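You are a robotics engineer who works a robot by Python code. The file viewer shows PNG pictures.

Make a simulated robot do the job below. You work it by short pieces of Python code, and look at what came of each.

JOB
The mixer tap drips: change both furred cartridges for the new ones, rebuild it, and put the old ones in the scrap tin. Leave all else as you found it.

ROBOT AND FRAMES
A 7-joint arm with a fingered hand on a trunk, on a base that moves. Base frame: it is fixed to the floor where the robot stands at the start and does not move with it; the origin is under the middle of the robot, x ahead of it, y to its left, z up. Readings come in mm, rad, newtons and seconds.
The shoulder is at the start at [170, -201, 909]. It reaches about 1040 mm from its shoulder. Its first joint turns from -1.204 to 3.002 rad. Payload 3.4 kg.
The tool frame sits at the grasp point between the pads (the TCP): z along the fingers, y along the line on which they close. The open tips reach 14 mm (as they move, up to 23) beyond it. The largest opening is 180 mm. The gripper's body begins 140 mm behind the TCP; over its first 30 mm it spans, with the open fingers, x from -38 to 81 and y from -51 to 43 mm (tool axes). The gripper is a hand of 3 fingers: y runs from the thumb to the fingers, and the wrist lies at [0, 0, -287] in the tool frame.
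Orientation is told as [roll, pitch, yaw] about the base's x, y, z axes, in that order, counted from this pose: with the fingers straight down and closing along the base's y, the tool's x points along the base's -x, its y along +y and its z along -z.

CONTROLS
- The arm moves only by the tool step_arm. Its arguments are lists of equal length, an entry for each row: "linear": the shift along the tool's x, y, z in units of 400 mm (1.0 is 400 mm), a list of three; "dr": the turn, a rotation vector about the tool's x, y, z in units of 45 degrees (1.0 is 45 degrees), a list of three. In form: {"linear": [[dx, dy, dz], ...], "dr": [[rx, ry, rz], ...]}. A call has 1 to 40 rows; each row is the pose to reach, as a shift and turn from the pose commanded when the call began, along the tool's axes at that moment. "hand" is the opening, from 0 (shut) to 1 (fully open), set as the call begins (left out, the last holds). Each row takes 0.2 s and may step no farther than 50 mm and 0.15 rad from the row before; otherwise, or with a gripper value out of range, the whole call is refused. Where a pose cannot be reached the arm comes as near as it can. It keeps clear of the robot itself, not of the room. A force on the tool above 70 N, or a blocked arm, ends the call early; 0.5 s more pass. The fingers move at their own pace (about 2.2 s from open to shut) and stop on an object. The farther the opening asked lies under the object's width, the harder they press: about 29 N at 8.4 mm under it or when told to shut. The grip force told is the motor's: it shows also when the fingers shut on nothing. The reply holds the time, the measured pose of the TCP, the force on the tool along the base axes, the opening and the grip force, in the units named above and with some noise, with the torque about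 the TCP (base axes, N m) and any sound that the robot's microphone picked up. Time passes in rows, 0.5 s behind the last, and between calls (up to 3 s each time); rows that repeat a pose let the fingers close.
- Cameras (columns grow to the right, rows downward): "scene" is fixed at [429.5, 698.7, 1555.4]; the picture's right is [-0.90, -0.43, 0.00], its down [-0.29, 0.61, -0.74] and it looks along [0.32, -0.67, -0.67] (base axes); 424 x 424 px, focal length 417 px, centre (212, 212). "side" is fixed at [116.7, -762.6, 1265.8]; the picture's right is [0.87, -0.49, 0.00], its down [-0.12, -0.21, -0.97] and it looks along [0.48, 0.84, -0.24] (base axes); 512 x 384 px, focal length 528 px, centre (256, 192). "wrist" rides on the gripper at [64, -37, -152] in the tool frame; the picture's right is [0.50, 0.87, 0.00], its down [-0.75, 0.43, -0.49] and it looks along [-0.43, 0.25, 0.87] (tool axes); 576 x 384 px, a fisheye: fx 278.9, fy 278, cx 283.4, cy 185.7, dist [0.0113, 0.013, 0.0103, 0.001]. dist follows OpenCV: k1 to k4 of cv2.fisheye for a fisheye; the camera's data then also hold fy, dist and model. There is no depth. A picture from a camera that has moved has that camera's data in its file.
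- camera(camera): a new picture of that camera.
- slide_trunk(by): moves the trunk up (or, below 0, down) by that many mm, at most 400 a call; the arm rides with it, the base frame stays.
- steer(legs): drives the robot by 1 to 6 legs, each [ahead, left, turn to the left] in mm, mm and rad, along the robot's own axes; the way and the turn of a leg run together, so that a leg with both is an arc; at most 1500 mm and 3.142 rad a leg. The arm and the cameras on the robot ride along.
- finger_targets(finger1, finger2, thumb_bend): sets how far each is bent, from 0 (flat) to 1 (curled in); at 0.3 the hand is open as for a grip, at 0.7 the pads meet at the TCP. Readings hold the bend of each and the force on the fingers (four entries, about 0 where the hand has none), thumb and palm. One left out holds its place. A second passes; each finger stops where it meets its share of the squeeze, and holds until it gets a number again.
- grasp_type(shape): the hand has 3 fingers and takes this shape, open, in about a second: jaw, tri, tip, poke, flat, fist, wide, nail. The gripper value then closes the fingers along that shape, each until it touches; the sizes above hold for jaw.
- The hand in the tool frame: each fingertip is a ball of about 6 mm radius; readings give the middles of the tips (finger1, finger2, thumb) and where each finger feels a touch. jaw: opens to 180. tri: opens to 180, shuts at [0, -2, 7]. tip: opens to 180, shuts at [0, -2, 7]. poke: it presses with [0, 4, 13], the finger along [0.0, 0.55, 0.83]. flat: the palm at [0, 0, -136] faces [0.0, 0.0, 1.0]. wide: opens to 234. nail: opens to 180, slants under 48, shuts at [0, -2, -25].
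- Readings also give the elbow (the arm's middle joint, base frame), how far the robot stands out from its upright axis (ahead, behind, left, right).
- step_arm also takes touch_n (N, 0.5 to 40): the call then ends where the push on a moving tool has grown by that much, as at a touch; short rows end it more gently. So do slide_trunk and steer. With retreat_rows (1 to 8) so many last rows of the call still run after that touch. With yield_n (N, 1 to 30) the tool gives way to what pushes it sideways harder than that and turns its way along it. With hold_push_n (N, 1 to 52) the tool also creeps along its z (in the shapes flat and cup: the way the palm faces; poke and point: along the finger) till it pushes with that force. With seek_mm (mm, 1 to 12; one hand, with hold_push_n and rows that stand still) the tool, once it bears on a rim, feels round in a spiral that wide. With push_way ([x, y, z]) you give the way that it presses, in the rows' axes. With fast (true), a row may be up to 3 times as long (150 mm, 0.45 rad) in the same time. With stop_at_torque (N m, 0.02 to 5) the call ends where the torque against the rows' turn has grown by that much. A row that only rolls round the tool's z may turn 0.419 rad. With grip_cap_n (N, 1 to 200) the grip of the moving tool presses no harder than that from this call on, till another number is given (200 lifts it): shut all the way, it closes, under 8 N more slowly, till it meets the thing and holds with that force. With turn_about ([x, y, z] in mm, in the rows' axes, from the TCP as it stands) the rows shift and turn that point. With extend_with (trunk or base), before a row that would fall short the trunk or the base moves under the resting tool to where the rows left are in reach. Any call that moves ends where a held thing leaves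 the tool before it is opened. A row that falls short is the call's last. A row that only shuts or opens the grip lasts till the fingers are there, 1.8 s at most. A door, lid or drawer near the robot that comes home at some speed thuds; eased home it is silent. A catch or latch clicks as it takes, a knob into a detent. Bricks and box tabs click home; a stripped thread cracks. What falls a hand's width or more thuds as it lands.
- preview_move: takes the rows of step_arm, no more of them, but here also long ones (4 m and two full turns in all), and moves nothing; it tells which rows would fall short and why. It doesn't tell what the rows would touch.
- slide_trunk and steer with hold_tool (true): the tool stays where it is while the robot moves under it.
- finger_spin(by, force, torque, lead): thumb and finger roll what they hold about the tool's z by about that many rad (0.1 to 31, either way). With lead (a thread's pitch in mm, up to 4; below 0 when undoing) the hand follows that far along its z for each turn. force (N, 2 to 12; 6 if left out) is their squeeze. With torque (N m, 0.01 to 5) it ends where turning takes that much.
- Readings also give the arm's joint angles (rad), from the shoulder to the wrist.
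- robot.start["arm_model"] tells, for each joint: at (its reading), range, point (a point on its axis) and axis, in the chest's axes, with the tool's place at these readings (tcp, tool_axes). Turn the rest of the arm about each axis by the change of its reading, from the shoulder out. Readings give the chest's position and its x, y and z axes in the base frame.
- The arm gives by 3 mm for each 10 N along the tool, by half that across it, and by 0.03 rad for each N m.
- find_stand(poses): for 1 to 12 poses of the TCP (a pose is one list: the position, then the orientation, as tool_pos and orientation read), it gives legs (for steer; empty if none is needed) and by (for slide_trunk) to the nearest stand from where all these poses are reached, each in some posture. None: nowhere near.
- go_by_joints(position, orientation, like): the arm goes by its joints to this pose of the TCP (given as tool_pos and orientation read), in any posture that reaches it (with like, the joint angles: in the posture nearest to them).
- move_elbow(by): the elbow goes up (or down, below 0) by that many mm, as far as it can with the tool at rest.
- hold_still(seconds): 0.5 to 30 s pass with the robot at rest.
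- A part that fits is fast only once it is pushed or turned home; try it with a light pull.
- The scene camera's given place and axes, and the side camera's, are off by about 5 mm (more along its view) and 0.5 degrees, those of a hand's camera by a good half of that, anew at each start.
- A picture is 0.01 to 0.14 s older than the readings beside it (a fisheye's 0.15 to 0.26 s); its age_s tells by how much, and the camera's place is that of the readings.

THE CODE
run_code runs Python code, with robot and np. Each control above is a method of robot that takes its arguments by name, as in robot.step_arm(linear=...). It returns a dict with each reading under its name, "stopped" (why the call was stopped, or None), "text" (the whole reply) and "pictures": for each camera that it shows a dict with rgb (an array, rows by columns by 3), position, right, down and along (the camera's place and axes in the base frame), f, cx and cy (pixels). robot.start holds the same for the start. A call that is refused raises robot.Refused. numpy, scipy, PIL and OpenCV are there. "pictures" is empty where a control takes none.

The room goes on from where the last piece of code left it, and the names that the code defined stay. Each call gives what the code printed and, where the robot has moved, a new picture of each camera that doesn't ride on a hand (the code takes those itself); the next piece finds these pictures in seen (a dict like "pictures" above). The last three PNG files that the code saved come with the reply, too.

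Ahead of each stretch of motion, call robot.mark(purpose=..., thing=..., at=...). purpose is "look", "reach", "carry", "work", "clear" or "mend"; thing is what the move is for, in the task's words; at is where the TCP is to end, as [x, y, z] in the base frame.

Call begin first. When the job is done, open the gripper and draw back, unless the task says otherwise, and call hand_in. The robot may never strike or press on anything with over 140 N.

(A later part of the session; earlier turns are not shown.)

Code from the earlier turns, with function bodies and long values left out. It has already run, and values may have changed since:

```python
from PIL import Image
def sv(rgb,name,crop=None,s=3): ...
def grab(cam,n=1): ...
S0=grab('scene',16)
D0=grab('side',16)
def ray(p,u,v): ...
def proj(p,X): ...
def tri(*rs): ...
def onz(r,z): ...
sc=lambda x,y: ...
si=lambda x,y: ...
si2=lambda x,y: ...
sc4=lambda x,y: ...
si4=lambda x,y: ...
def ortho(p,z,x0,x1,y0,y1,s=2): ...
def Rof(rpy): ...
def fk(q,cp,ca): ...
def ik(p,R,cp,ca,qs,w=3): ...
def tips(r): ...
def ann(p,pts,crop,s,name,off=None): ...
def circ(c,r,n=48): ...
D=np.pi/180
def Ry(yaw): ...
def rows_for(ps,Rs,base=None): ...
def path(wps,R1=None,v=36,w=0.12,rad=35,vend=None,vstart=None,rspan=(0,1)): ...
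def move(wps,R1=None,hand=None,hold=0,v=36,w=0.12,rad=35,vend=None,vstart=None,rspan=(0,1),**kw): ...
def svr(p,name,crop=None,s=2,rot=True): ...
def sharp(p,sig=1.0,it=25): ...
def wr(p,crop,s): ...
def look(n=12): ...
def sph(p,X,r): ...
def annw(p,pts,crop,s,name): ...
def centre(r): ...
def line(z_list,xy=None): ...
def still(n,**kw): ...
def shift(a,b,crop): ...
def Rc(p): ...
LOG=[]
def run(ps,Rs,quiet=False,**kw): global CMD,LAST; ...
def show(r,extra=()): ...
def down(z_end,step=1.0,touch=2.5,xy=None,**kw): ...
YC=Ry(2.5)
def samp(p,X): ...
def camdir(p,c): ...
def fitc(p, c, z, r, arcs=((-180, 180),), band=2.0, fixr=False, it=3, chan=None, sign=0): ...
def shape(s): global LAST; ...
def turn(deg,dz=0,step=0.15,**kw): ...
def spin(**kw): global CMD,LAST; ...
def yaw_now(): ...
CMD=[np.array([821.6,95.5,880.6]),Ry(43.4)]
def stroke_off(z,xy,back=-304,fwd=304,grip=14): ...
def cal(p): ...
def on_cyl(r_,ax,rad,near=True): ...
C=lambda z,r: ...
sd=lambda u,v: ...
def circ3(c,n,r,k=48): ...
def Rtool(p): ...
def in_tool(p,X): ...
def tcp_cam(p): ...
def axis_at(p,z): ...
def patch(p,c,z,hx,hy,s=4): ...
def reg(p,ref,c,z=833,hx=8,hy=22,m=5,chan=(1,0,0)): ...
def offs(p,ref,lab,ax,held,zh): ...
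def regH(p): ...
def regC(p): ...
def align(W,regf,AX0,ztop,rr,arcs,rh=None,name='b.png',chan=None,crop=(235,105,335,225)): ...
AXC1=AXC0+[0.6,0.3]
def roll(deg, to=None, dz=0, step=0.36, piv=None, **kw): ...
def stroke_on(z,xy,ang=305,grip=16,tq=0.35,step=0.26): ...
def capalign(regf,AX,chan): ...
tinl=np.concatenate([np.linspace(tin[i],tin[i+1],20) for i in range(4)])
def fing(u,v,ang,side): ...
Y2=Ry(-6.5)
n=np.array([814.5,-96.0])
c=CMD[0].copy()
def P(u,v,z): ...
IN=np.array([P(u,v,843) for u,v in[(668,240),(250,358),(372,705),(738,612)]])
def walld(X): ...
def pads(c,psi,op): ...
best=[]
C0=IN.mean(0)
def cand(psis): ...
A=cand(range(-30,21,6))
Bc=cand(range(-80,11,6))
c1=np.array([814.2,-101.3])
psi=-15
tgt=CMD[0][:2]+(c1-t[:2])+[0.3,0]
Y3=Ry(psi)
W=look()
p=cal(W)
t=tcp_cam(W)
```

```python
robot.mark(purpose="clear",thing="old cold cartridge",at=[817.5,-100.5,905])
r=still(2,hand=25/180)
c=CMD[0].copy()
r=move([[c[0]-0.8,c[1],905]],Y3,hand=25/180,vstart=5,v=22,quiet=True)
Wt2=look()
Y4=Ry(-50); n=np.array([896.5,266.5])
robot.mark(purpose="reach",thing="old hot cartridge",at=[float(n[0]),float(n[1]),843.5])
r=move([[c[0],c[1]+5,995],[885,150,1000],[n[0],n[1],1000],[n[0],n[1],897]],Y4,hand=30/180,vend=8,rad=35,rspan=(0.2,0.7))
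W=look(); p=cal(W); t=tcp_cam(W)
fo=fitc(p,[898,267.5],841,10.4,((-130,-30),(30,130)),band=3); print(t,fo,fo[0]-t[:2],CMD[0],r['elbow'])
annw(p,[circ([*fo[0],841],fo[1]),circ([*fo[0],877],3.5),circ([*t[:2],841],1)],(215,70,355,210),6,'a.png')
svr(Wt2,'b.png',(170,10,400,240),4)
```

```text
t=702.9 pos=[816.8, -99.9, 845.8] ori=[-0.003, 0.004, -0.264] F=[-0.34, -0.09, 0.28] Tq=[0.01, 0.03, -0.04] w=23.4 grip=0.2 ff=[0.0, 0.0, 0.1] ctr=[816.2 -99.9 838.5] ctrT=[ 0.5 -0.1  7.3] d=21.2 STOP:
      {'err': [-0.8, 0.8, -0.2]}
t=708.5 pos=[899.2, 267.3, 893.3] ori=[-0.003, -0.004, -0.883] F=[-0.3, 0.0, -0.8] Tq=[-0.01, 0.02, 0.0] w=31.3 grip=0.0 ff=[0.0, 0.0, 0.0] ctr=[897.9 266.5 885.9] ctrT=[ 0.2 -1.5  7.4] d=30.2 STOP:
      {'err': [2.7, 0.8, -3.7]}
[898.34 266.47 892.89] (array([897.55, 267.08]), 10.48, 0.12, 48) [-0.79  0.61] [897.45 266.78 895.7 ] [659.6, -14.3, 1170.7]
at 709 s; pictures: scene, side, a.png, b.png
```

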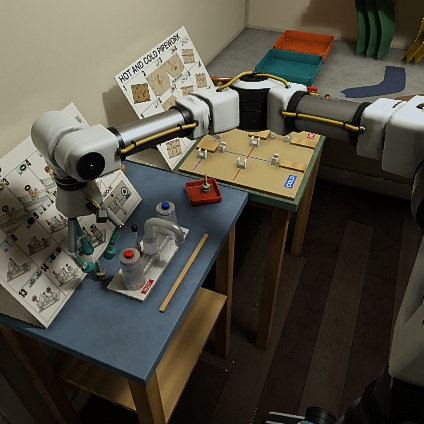

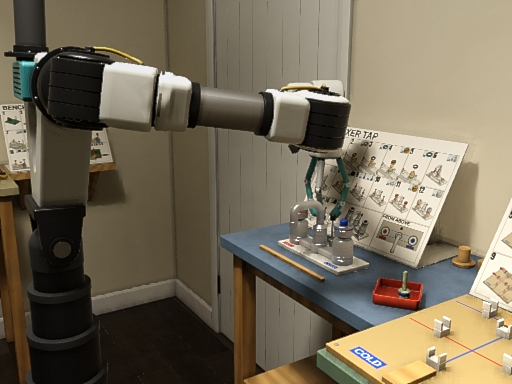

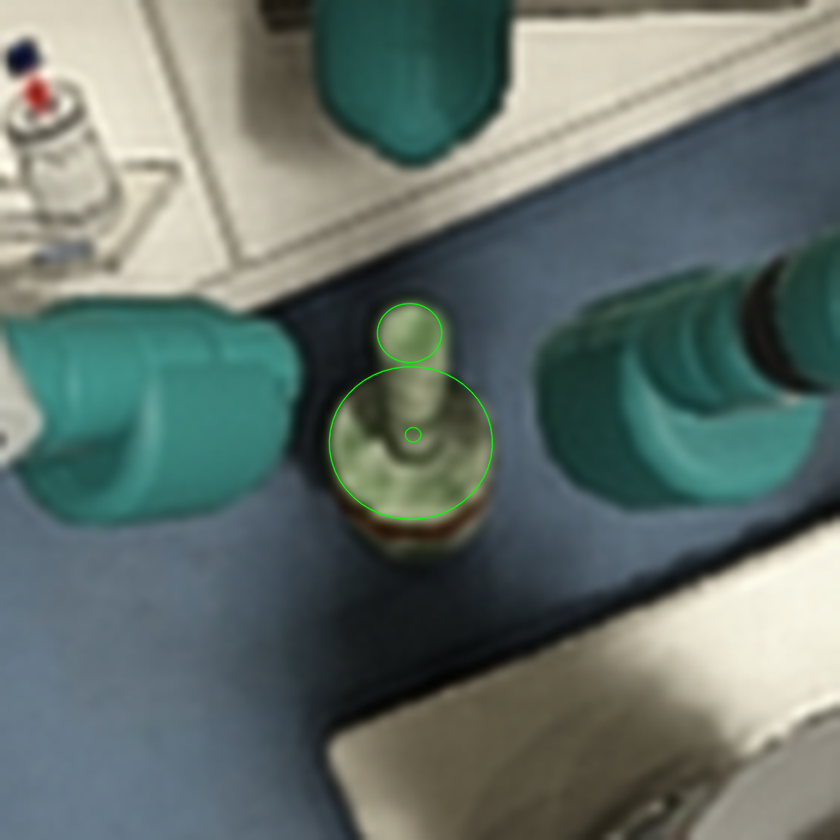

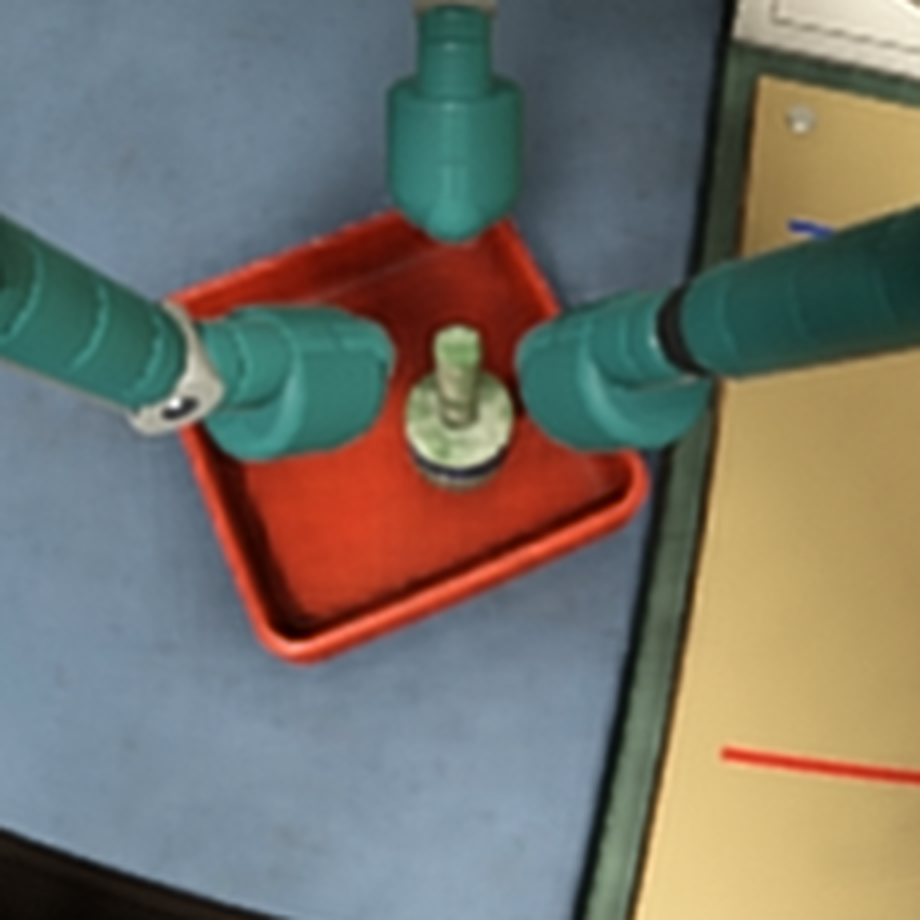

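```python
tgt=CMD[0][:2]+np.array([-0.8,0.6])
r=move([[*tgt,886],[*tgt,844.0]],Y4,hand=30/180,v=5,vend=3,rad=4,touch_n=4)
if r['stopped'] is None:
    r=still(3,hand=0,grip_cap_n=9)
W=look(); p=cal(W); t=tcp_cam(W)
fo=fitc(p,t[:2]+[0,0.5],841,10.4,((-130,-30),(30,130)),band=2.5); print(t,fo,fo[0]-t[:2],CMD[0],r['elbow'])
annw(p,[circ([*fo[0],841],fo[1]),circ([*fo[0],877],3.5),circ([*t[:2],841],1)],(215,90,355,230),6,'a.png')
p2=cal(Wt2); f1=fitc(p2,[814,-100],844.3,10.4,((-130,-30),(30,130)),band=3); print('first in tin',f1,tcp_cam(Wt2))
```

```text
t=711.2 pos=[899.5, 266.0, 843.4] ori=[-0.003, -0.004, -0.883] F=[-0.6, 0.1, -0.6] Tq=[0.01, 0.02, 0.02] w=31.3 grip=0.2 ff=[0.0, 0.0, 0.0] ctr=[898.2 265.2 836. ] ctrT=[ 0.2 -1.5  7.4] d=30.2 STOP:
      {'err': [2.9, -1.4, -0.6]}
t=712.3 pos=[899.2, 265.5, 843.0] ori=[-0.003, -0.004, -0.883] F=[-0.16, 0.11, 0.29] Tq=[-0.03, -0.02, 0.0] w=19.6 grip=6.4 ff=[5.2, 4.7, 5.5] ctr=[897.1 267.2 835.9] ctrT=[ 2.7 -0.5  7.1] d=18.7 STOP:
      {'touch': [[10.5, 5.8, 7.5], [-7.5, 5.1, 6.3], [0.6, -11.0, 7.0]], 'err': [1.6, -1.4, -0.8]}
[898.92 267.06 842.32] (array([897.54, 268.26]), 10.51, 0.08, 50) [-1.38  1.2 ] [898.19 266.41 843.51] [657.7, -13.0, 1140.7]
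first in tin (array([816.3 , -98.63]), 10.83, 0.07, 50) [814.55 -98.69 905.56]
at 712 s; pictures: scene, side, a.png
```

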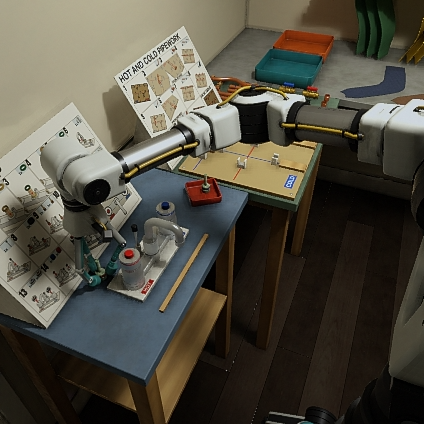

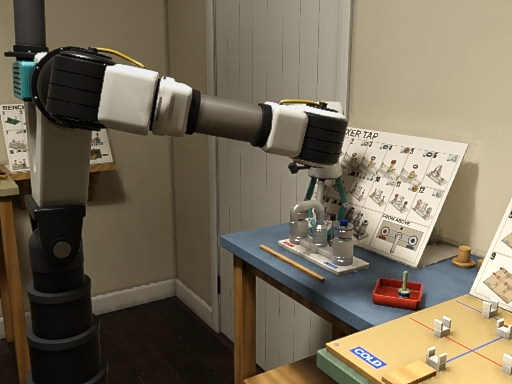

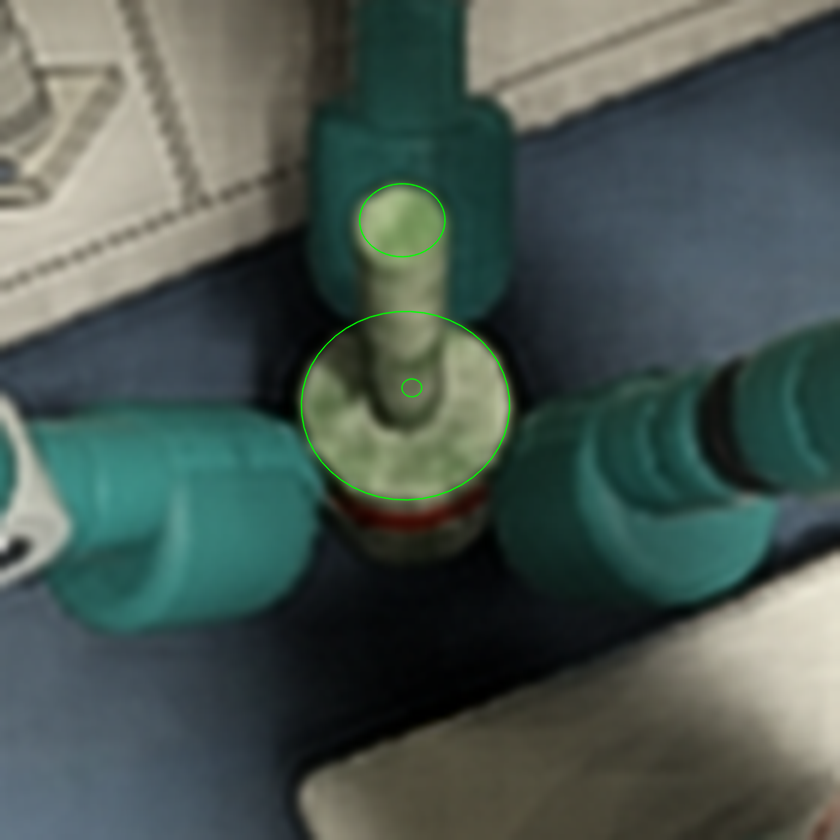

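```python
Y5=Ry(-62); n=np.array([819.0,-71.5])
robot.mark(purpose="carry",thing="old hot cartridge",at=[float(n[0]),float(n[1]),846.5])
c=CMD[0].copy()
r=move([[c[0],c[1],988],[880,70,988],[n[0],n[1],955],[n[0],n[1],896]],Y5,hand=0,vstart=7,vend=8,v=32,rad=35,rspan=(0.5,0.85))
W=look(); p=cal(W); t=tcp_cam(W); print(t,CMD[0])
f1=fitc(p,[815.5,-99.5],844.3,10.5,((-130,-30),(30,130)),band=3); print('first',f1)
annw(p,[np.concatenate([np.linspace([*IN[i-1],843],[*IN[i],843],20) for i in range(4)]),circ([*t[:2],824],10.5),circ([*f1[0],844.3],10.5),circ([*f1[0],880.3],3.5)],(170,20,400,250),4,'a.png')
```

```text
t=716.8 pos=[816.0, -70.9, 895.8] ori=[-0.003, -0.007, -1.091] F=[-0.3, -0.1, -1.6] Tq=[0.01, -0.03, 0.01] w=19.5 grip=6.3 ff=[5.7, 4.9, 5.9] ctr=[814.2 -69.4 888.8] ctrT=[ 2.2 -0.8  7. ] d=17.8 STOP:
      {'touch': [[11.2, 4.5, 7.4], [-8.0, 4.5, 7.1], [0.1, -11.0, 7.2]], 'err': [-3.0, 0.6, -0.2]}
[814.47 -71.79 896.82] [817.95 -71.29 895.93]
first (array([816.04, -97.41]), 10.38, 0.42, 46)
at 717 s; pictures: scene, side, a.png
```

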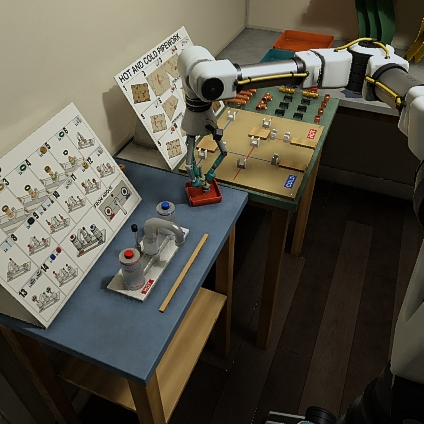

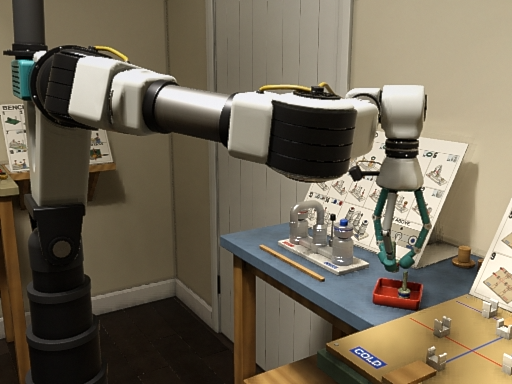

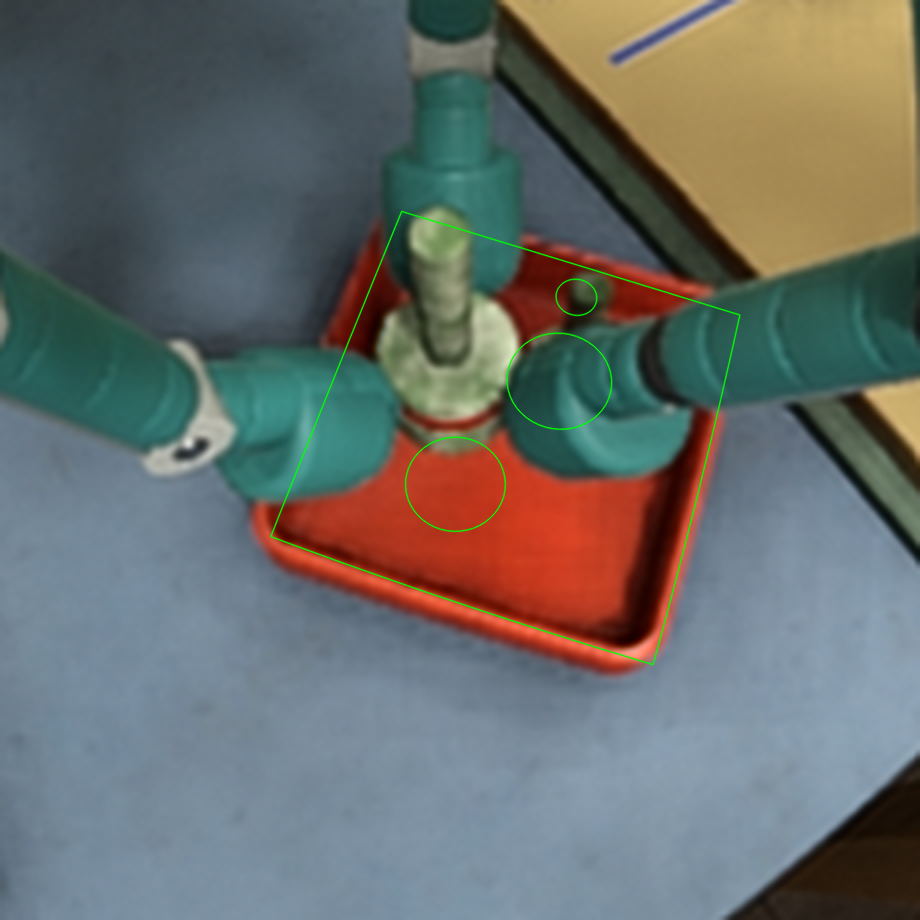

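```python
tgt=CMD[0][:2]+[1.8,-1.0]
r=move([[*tgt,885],[*tgt,853]],Y5,hand=0,v=5,vend=3,rad=5,touch_n=2.5)
if r['stopped'] is None:
    r=down(842,step=1.0,touch=2.0,hand=0)
W=look(); p=cal(W); t=tcp_cam(W); print(t,CMD[0])
annw(p,[np.concatenate([np.linspace([*IN[i-1],843],[*IN[i],843],20) for i in range(4)]),circ([*t[:2],824],10)],(150,40,420,280),3.5,'a.png')
```

```text
t=719.3 pos=[819.3, -71.6, 853.9] ori=[-0.003, -0.005, -1.091] F=[-0.3, 0.3, -0.6] Tq=[-0.01, -0.02, 0.0] w=19.5 grip=9.0 ff=[8.0, 6.6, 7.8] ctr=[817.7 -70.2 846.8] ctrT=[ 2.  -0.7  7.1] d=18.0 STOP:
      {'touch': [[10.4, 5.9, 7.2], [-7.9, 5.0, 6.9], [-0.5, -11.1, 7.3]], 'err': [-0.5, 0.7, 0.9]}
t=721.8 pos=[818.8, -73.9, 847.2] ori=[-0.003, -0.005, -1.091] F=[-0.5, 0.1, 0.1] Tq=[-0.02, -0.02, -0.01] w=19.2 grip=9.4 ff=[8.5, 7.4, 8.1] ctr=[817.6 -73.2 840.2] ctrT=[ 1.2 -0.7  7. ] d=17.9 STOP:stopped in row 10: the force on the tool changed by as much as was asked; the commanded pose now lies on the r
      {'touch': [[11.5, 6.4, 7.1], [-7.9, 5.0, 6.9], [0.0, -10.9, 6.9]], 'err': [-0.8, -1.9, 5.2]}
[817.43 -73.91 846.79] [819.59 -72.05 847.17]
at 722 s; pictures: scene, side, a.png
```

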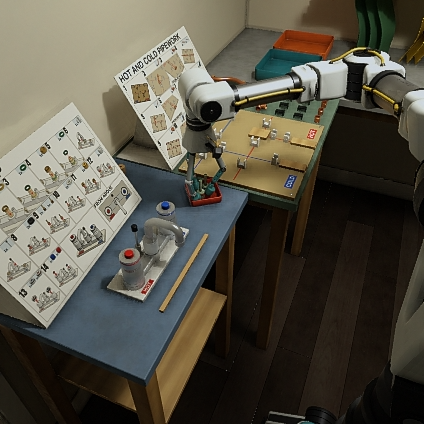

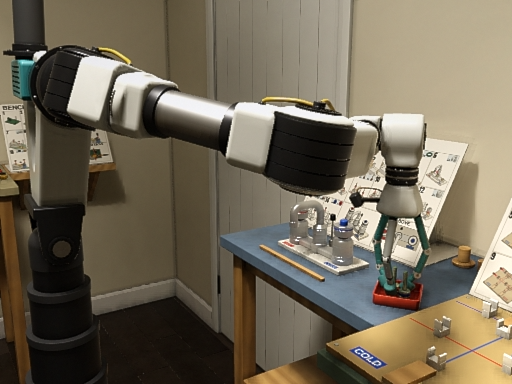

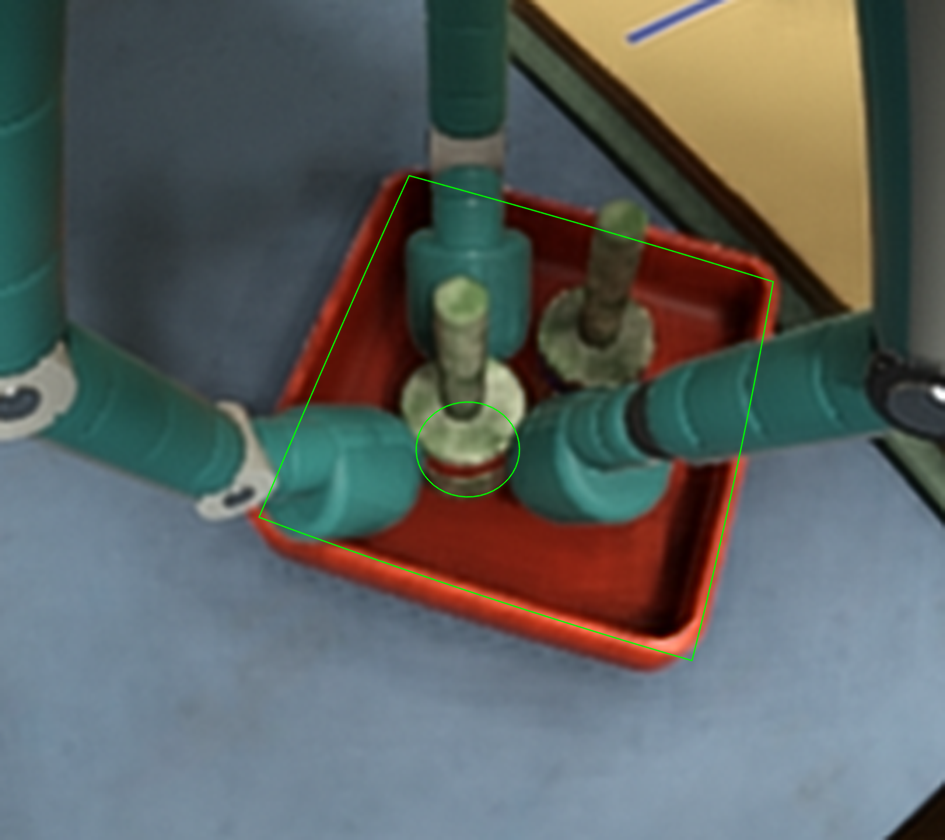

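```python
robot.mark(purpose="clear",thing="old hot cartridge",at=[690,20,1060])
r=still(2,hand=25/180)
c=CMD[0].copy()
r=move([[c[0]-0.5,c[1]-0.5,910]],Y5,hand=25/180,vstart=5,v=22,quiet=True); print(r.get('heard'))
Wt3=look()
r=move([[c[0]-5,c[1],1000],[690,20,1060]],Ry(-20),hand=70/180,rad=50,rspan=(0.25,1)); print(r.get('heard'))
Wf=look(); svr(Wt3,'a.png',(170,10,400,240),3.5); svr(Wf,'b.png',None,2)
Sf=grab('scene',12); Df=grab('side',12)
Image.fromarray(np.clip(Sf['rgb'],0,255).astype(np.uint8)).crop((60,160,260,350)).resize((1200,1140),Image.LANCZOS).save('c.png')
```

```text
t=722.8 pos=[818.1, -72.1, 846.5] ori=[-0.003, -0.005, -1.091] F=[0.01, -0.12, 0.09] Tq=[0.0, 0.0, 0.03] w=23.0 grip=0.1 ff=[0.0, 0.1, 0.0] ctr=[817.1 -70.3 839.9] ctrT=[ 2.1 -0.   6.6] d=23.2 STOP:
      {'err': [-1.5, -0.1, -0.7]}
None
t=727.0 pos=[692.8, 21.4, 1059.3] ori=[-0.002, 0.001, -0.356] F=[0.6, -0.1, 0.0] Tq=[-0.04, 0.02, -0.02] w=69.6 grip=0.1 ff=[0.1, 0.0, 0.1] ctr=[ 692.7   21.3 1052.4] ctrT=[ 0.1 -0.1  6.9] d=70.0 STOP:
      {'err': [2.8, 1.4, -0.7]}
None
at 727 s; pictures: scene, side, a.png, b.png, c.png
```

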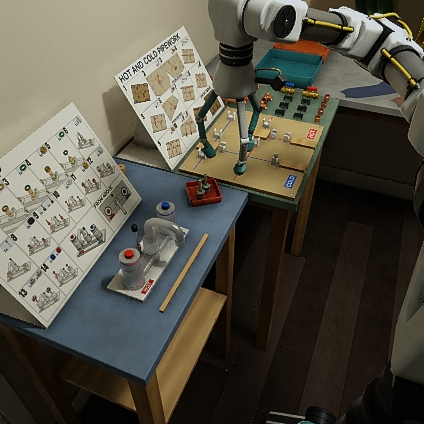

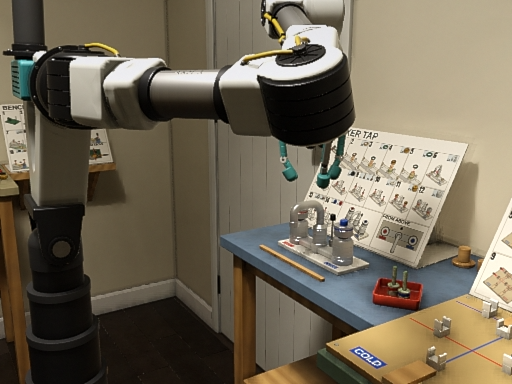

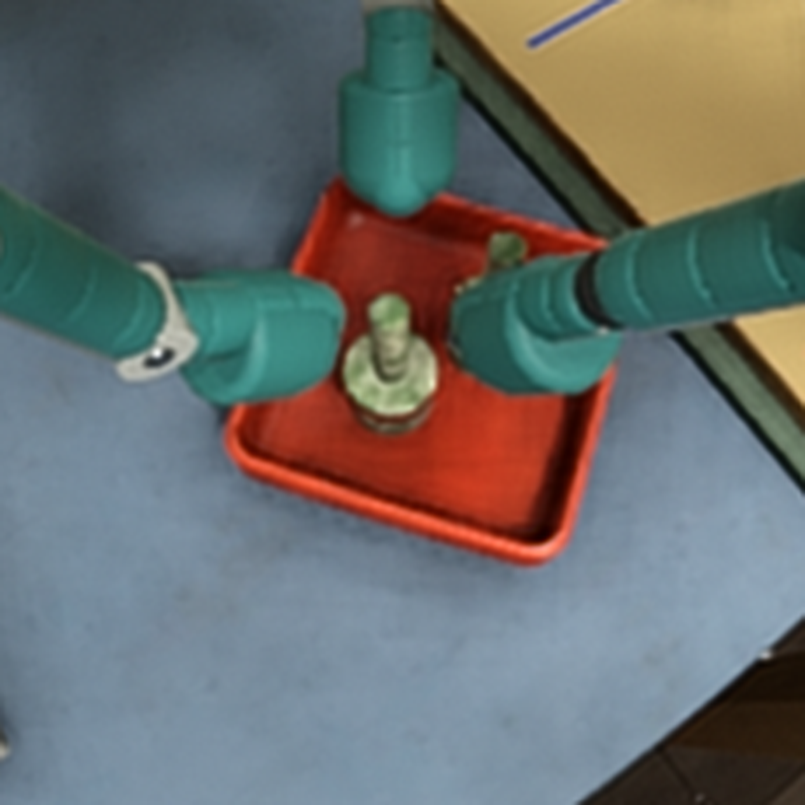

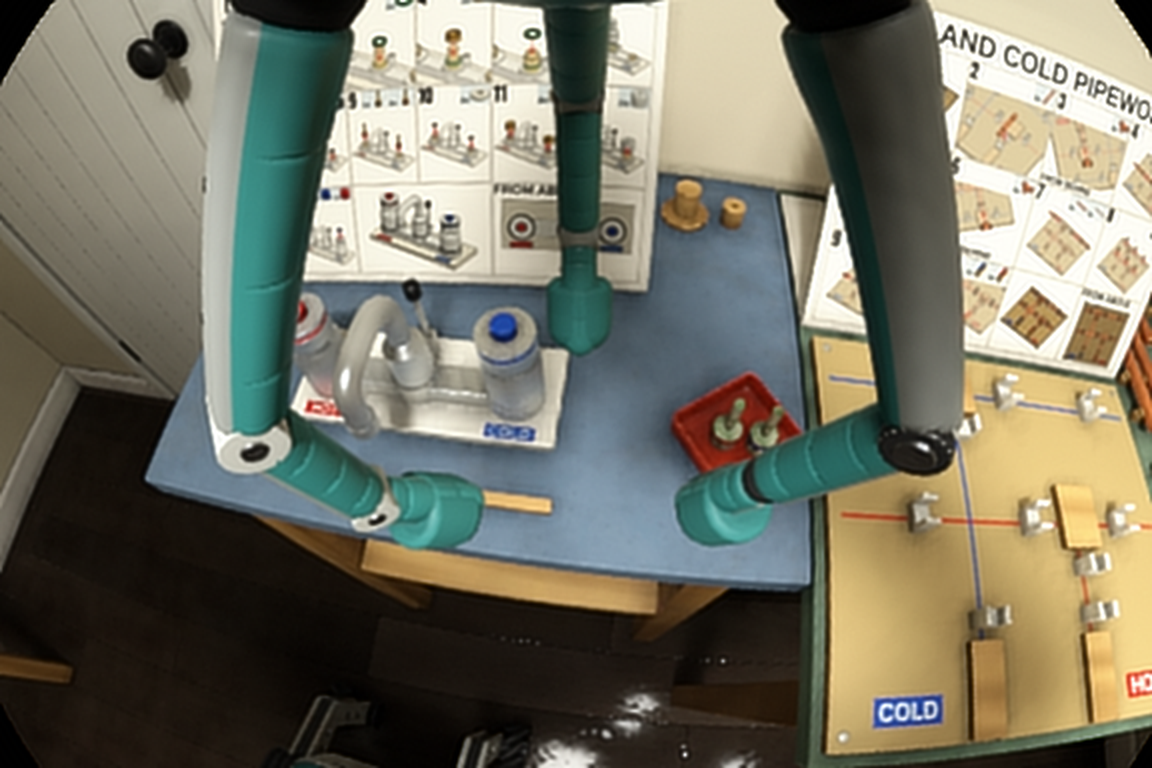

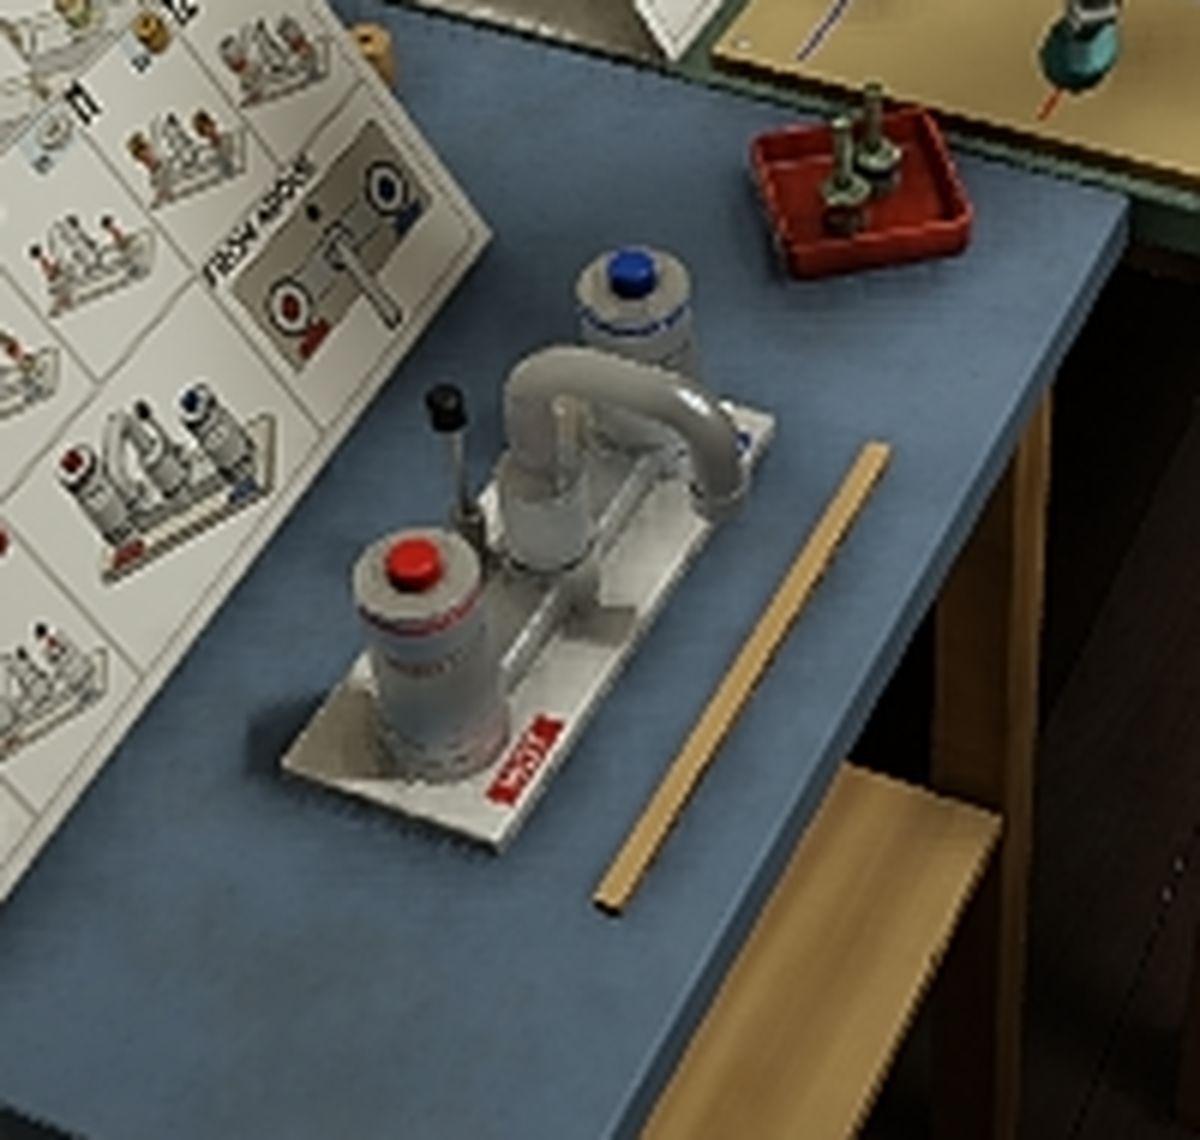

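```python
def cr(p,b,s): return Image.fromarray(np.clip(p['rgb'],0,255).astype(np.uint8)).crop(b).resize(((b[2]-b[0])*s,(b[3]-b[1])*s),Image.LANCZOS)
def two(a,b_,box,s,name):
    A=cr(a,box,s);B=cr(b_,box,s); im=Image.new('RGB',(A.width*2,A.height)); im.paste(A,(0,0)); im.paste(B,(A.width,0)); im.save(name)
two(D0,Df,(270,190,380,285),7,'a.png'); two(S0,Sf,(0,90,345,400),2,'b.png')
def lum(p): return np.asarray(p['rgb'],float).mean(-1)
d1=np.abs(lum(D0)*lum(Df)[200:330,230:500].mean()/lum(D0)[200:330,230:500].mean()-lum(Df))[110:384,200:512]
d2=np.abs(lum(S0)*lum(Sf)[160:380,0:250].mean()/lum(S0)[160:380,0:250].mean()-lum(Sf))[100:374,0:340]
Image.fromarray(np.clip(np.hstack([d1,d2])*4,0,255).astype(np.uint8)).resize((652*2,274*2)).save('c.png')
print([ (q['t'],q['heard']) for q in LOG if 'heard' in q], max(np.linalg.norm(q['ft_force']) for q in LOG))
```

```text
[(53.1, 'pop'), (70.9, 'pop'), (248.5, 'pop'), (609.0, 'snap'), (635.4, 'snap'), (662.2, 'snap'), (678.9, 'snap')] 16.851409436602033
at 727 s; pictures: a.png, b.png, c.png
```

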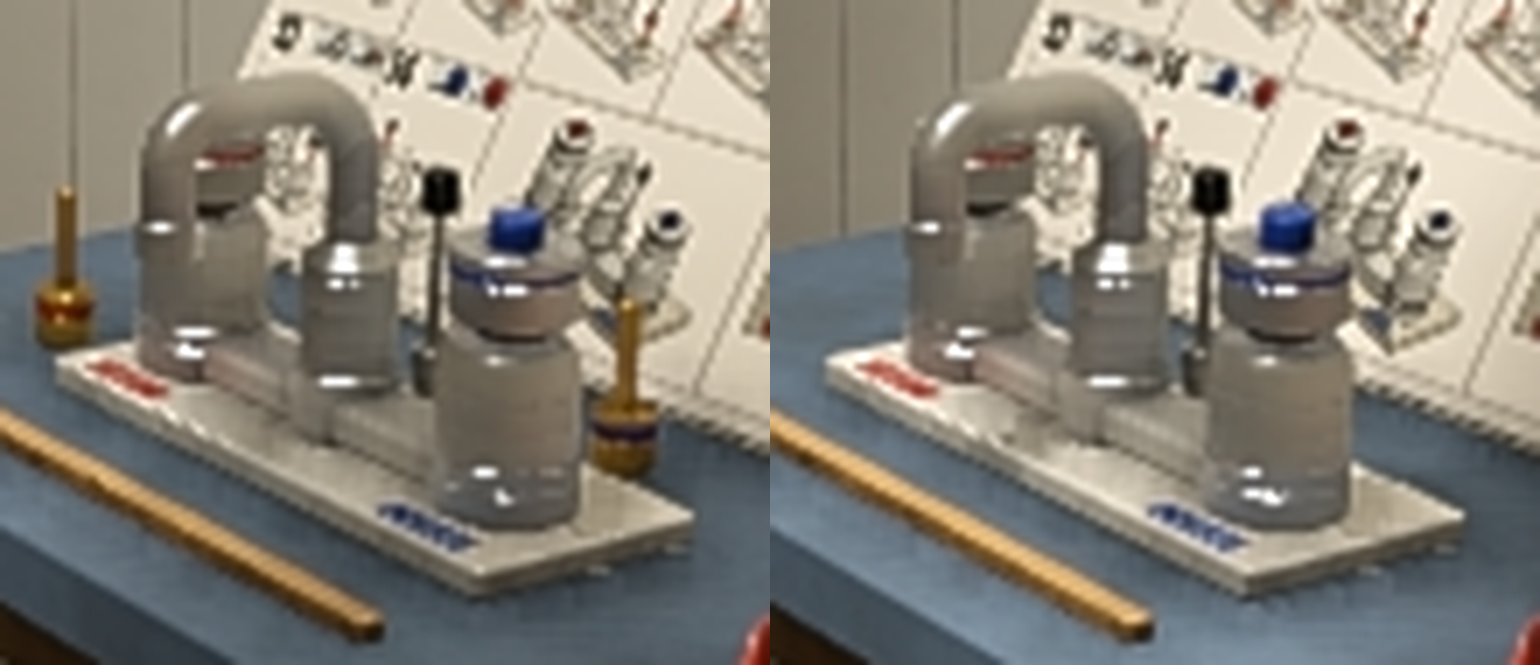

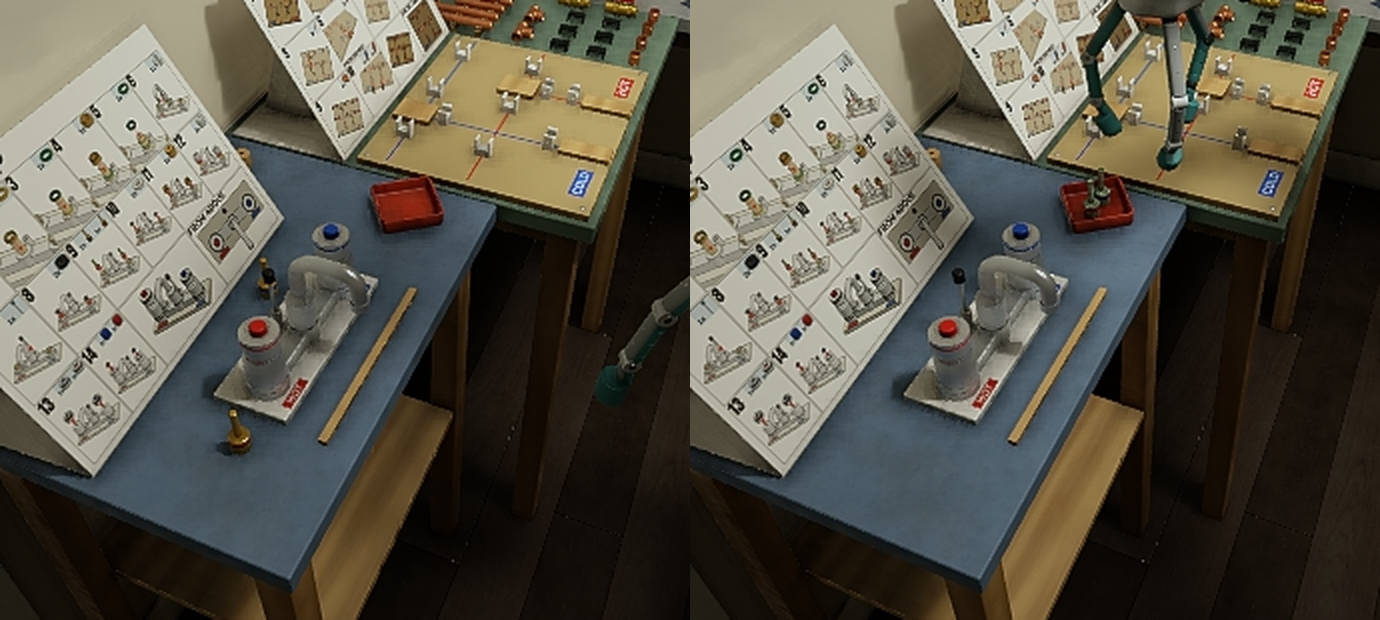

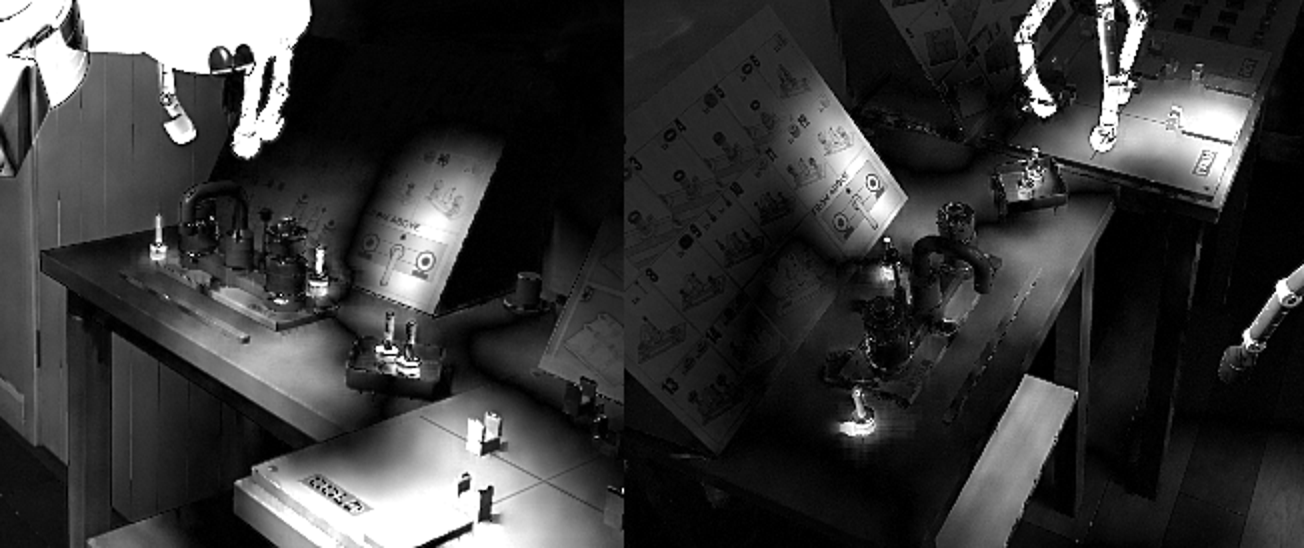

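```python
Df=grab('side',24); Sf=grab('scene',24)
def two2(a,b_,box,s,name):
    A=cr(a,box,s);B=cr(b_,box,s); im=Image.new('RGB',(A.width*2,A.height)); im.paste(A,(0,0)); im.paste(B,(A.width,0)); im.save(name)
two2(D0,Df,(330,213,358,243),22,'a.png')
for nm,q in (('D0',D0),('Df',Df)):
    a=np.asarray(q['rgb'],float); bl=(a[...,2]-a[...,0])[215:234,341:347].mean(1); print(nm,bl.round(0))
for nm,q in (('S0',S0),('Sf',Sf)):
    a=np.asarray(q['rgb'],float)
    for lab,m,(u0,v0,u1,v1) in (('red',a[...,0]-a[...,1]-30,(122,247,136,260)),('blue',a[...,2]-a[...,0]-30,(159,199,172,211))):
        w=np.clip(m[v0:v1,u0:u1],0,None); V,U=np.mgrid[v0:v1,u0:u1]; print(nm,lab,(w*U).sum()/w.sum(),(w*V).sum()/w.sum(),w.sum())
svr(Wf,'b.png',(295,195,355,245),14)
```

```text
D0 [-32. -31. -30. -21.   8.  49.  73.  70.  57.  42.  25.   6.  -8. -15. -11.  -3.  -5. -18. -27.]
Df [-30. -30. -25.  -6.  33.  71.  83.  75.  62.  50.  32.  11.  -4.  -9.  -4.   3.  -1. -13. -20.]
S0 red 128.5987426035503 252.92543454142012 4056.0
S0 blue 165.04035499869485 204.2971547898721 1197.1875
Sf red 128.6732060279442 252.9506589406172 4717.166694898158
Sf blue 164.8425225142896 203.95101872305906 1503.1250007748604
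at 727 s; pictures: a.png, b.png
```

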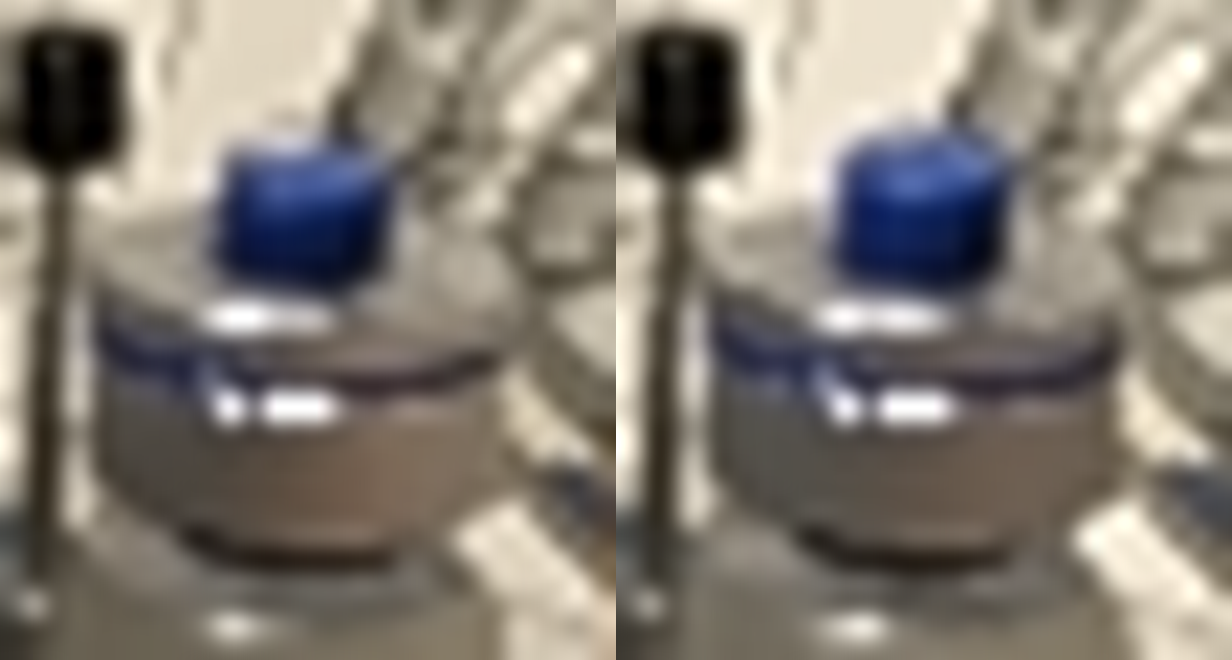

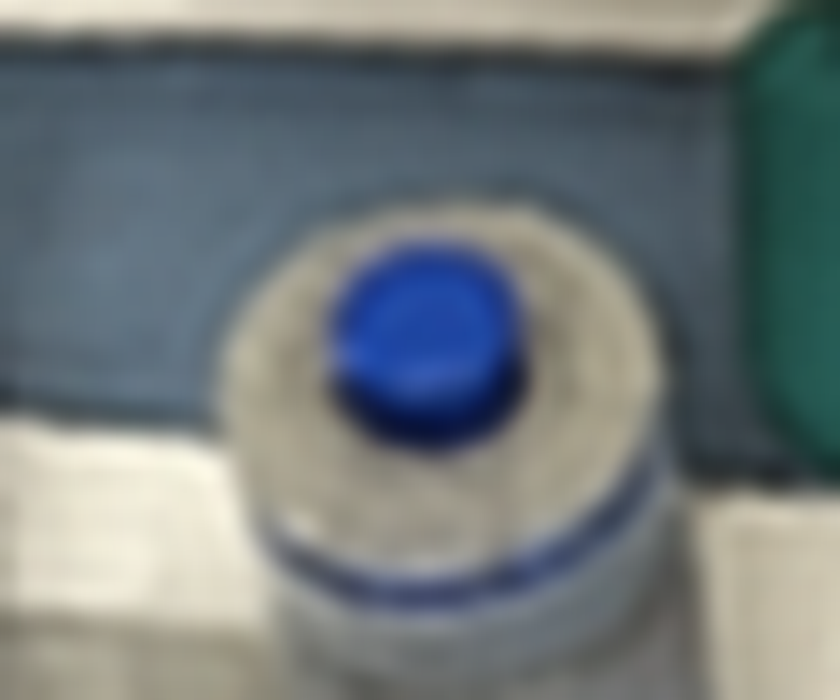

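```python
print([l for q in LOG if q['t'] in (676.9,678.9,680.4,683.6) for l in q['text'].split('\n') if 'heard' in l or 'stopped' in l])
robot.mark(purpose="mend",thing="blue cap",at=[823,94.5,902.5])
shape('nail')
r=move([[823,94.3,1020],[823,94.3,916]],YC,hand=25/180,v=24,vend=6,rad=40,rspan=(0,0.5))
Wa=look(); p=cal(Wa); t=tcp_cam(Wa); fo=fitc(p,[823,95.3],929,8.4,((-110,110),),band=3.5,chan=(-1,0,1)); print(t,fo,fo[0]-t[:2],CMD[0])
annw(p,[circ([*fo[0],929],8.4),circ([*fo[0],919.8],20.4)],(225,115,345,235),7,'a.png')
```

```text
["stopped in row 13: the force on the tool changed by as much as was asked; the commanded pose now lies on the row's line, as far along as the tool got", 'heard: snap', "stopped in row 14: the force on the tool changed by as much as was asked; the commanded pose now lies on the row's line, as far along as the tool got"]
t=731.0 pos=[823.2, 94.3, 914.5] ori=[-0.005, 0.006, 0.032] F=[-0.2, 0.7, -0.3] Tq=[0.02, 0.0, -0.01] w=24.9 grip=0.0 ff=[0.1, 0.0, 0.0] ctr=[823.5  93.7 939.4] ctrT=[ -0.1  -0.8 -24.9] d=25.2 STOP:
      {'err': [0.2, 0.0, -1.5]}
[820.95  94.31 915.74] (array([822.36,  95.18]), 8.34, 0.09, 55) [1.42 0.88] [823.07  94.3  915.48]
at 731 s; pictures: scene, side, a.png
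```

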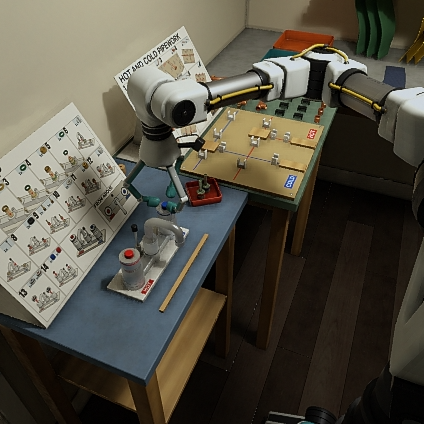

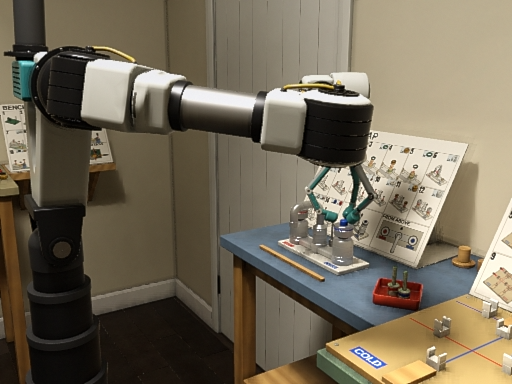

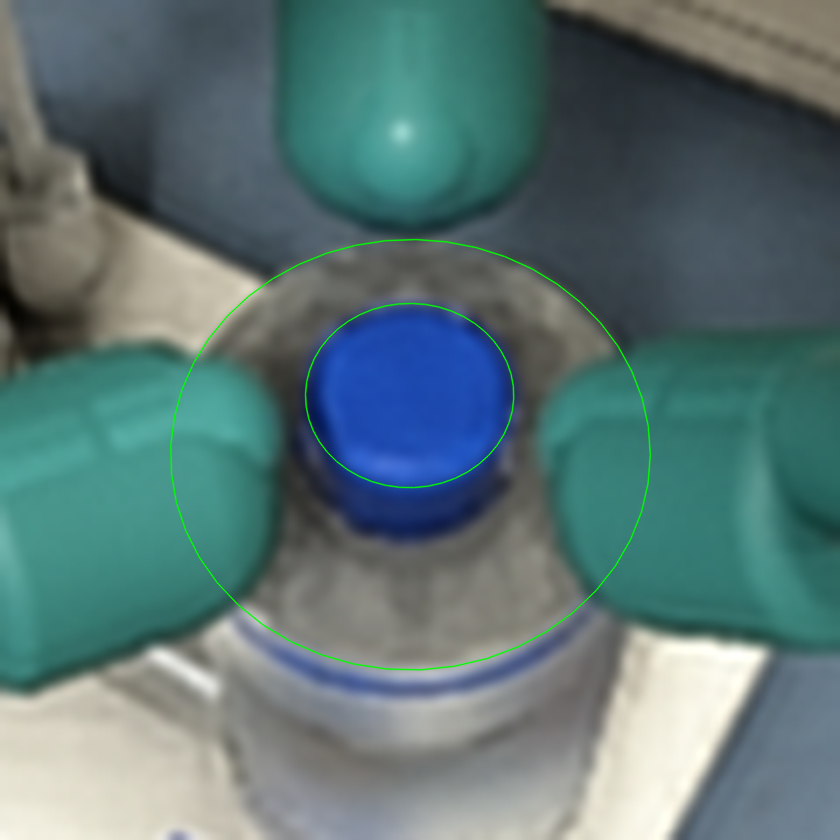

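```python
xy=CMD[0][:2]+[0.2,0.2]
ps=line([913,909.5,906,903.8,902.6,902.3],xy)
r=run(ps,[YC]*len(ps),hand=25/180)
r=still(4,hand=0,grip_cap_n=9)
zt=26.3; off=np.array([1.0,1.0]); W=capalign(regC,AXC1,(-1,0,1)); Wg=W
z0=CMD[0][2]
r=run(line([z0+1,z0+2,z0+2.6,z0+2.6,z0+2.6,z0+2.6]),[YC]*6,hand=0); print(r.get('heard'),CMD[0])
```

```text
t=732.5 pos=[822.7, 93.1, 902.3] ori=[-0.005, 0.006, 0.032] F=[0.1, -0.5, -0.7] Tq=[0.0, 0.02, -0.05] w=25.0 grip=0.1 ff=[0.0, 0.1, 0.0] ctr=[823.   92.5 927.2] ctrT=[ -0.1  -0.8 -24.9] d=25.2 STOP:
      {'err': [-0.6, -1.4, 0.0]}
t=734.1 pos=[823.9, 93.9, 900.7] ori=[-0.003, 0.006, 0.032] F=[-0.1, -0.26, 0.04] Tq=[0.04, 0.0, 0.03] w=14.3 grip=8.7 ff=[6.6, 7.2, 6.6] ctr=[823.5  95.2 925.9] ctrT=[  0.5   1.3 -25.2] d=15.0 STOP:
      {'touch': [[6.7, 4.3, -23.6], [-8.1, 4.6, -23.8], [-0.4, -7.8, -25.5]], 'err': [0.8, -0.1, -1.6]}
tcp [822.86  93.59 902.94] cap (array([823.  ,  95.04]), 8.59, 0.09, 46) off [0.14 1.45] axis [822.95  95.95] 0.98 handle (array([823.32,  95.13]), 20.4, 0.07, 15) MOVE [-0.05  0.91] [0.32 0.09] CMD [823.36  93.97 901.74]
t=735.6 pos=[823.9, 94.6, 905.0] ori=[-0.003, 0.006, 0.032] F=[-0.33, -0.45, -1.66] Tq=[0.0, -0.03, 0.0] w=14.3 grip=8.7 ff=[6.8, 7.6, 6.8] ctr=[823.8  95.8 930.4] ctrT=[  0.2   1.2 -25.4] d=14.7 STOP:
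      {'touch': [[8.0, 4.6, -23.6], [-7.7, 5.0, -23.5], [0.2, -7.9, -25.8]], 'heard': 'pop', 'err': [0.5, 0.6, 0.7]}
pop [823.55  94.19 904.57]
at 736 s; pictures: scene, side, b.png
```

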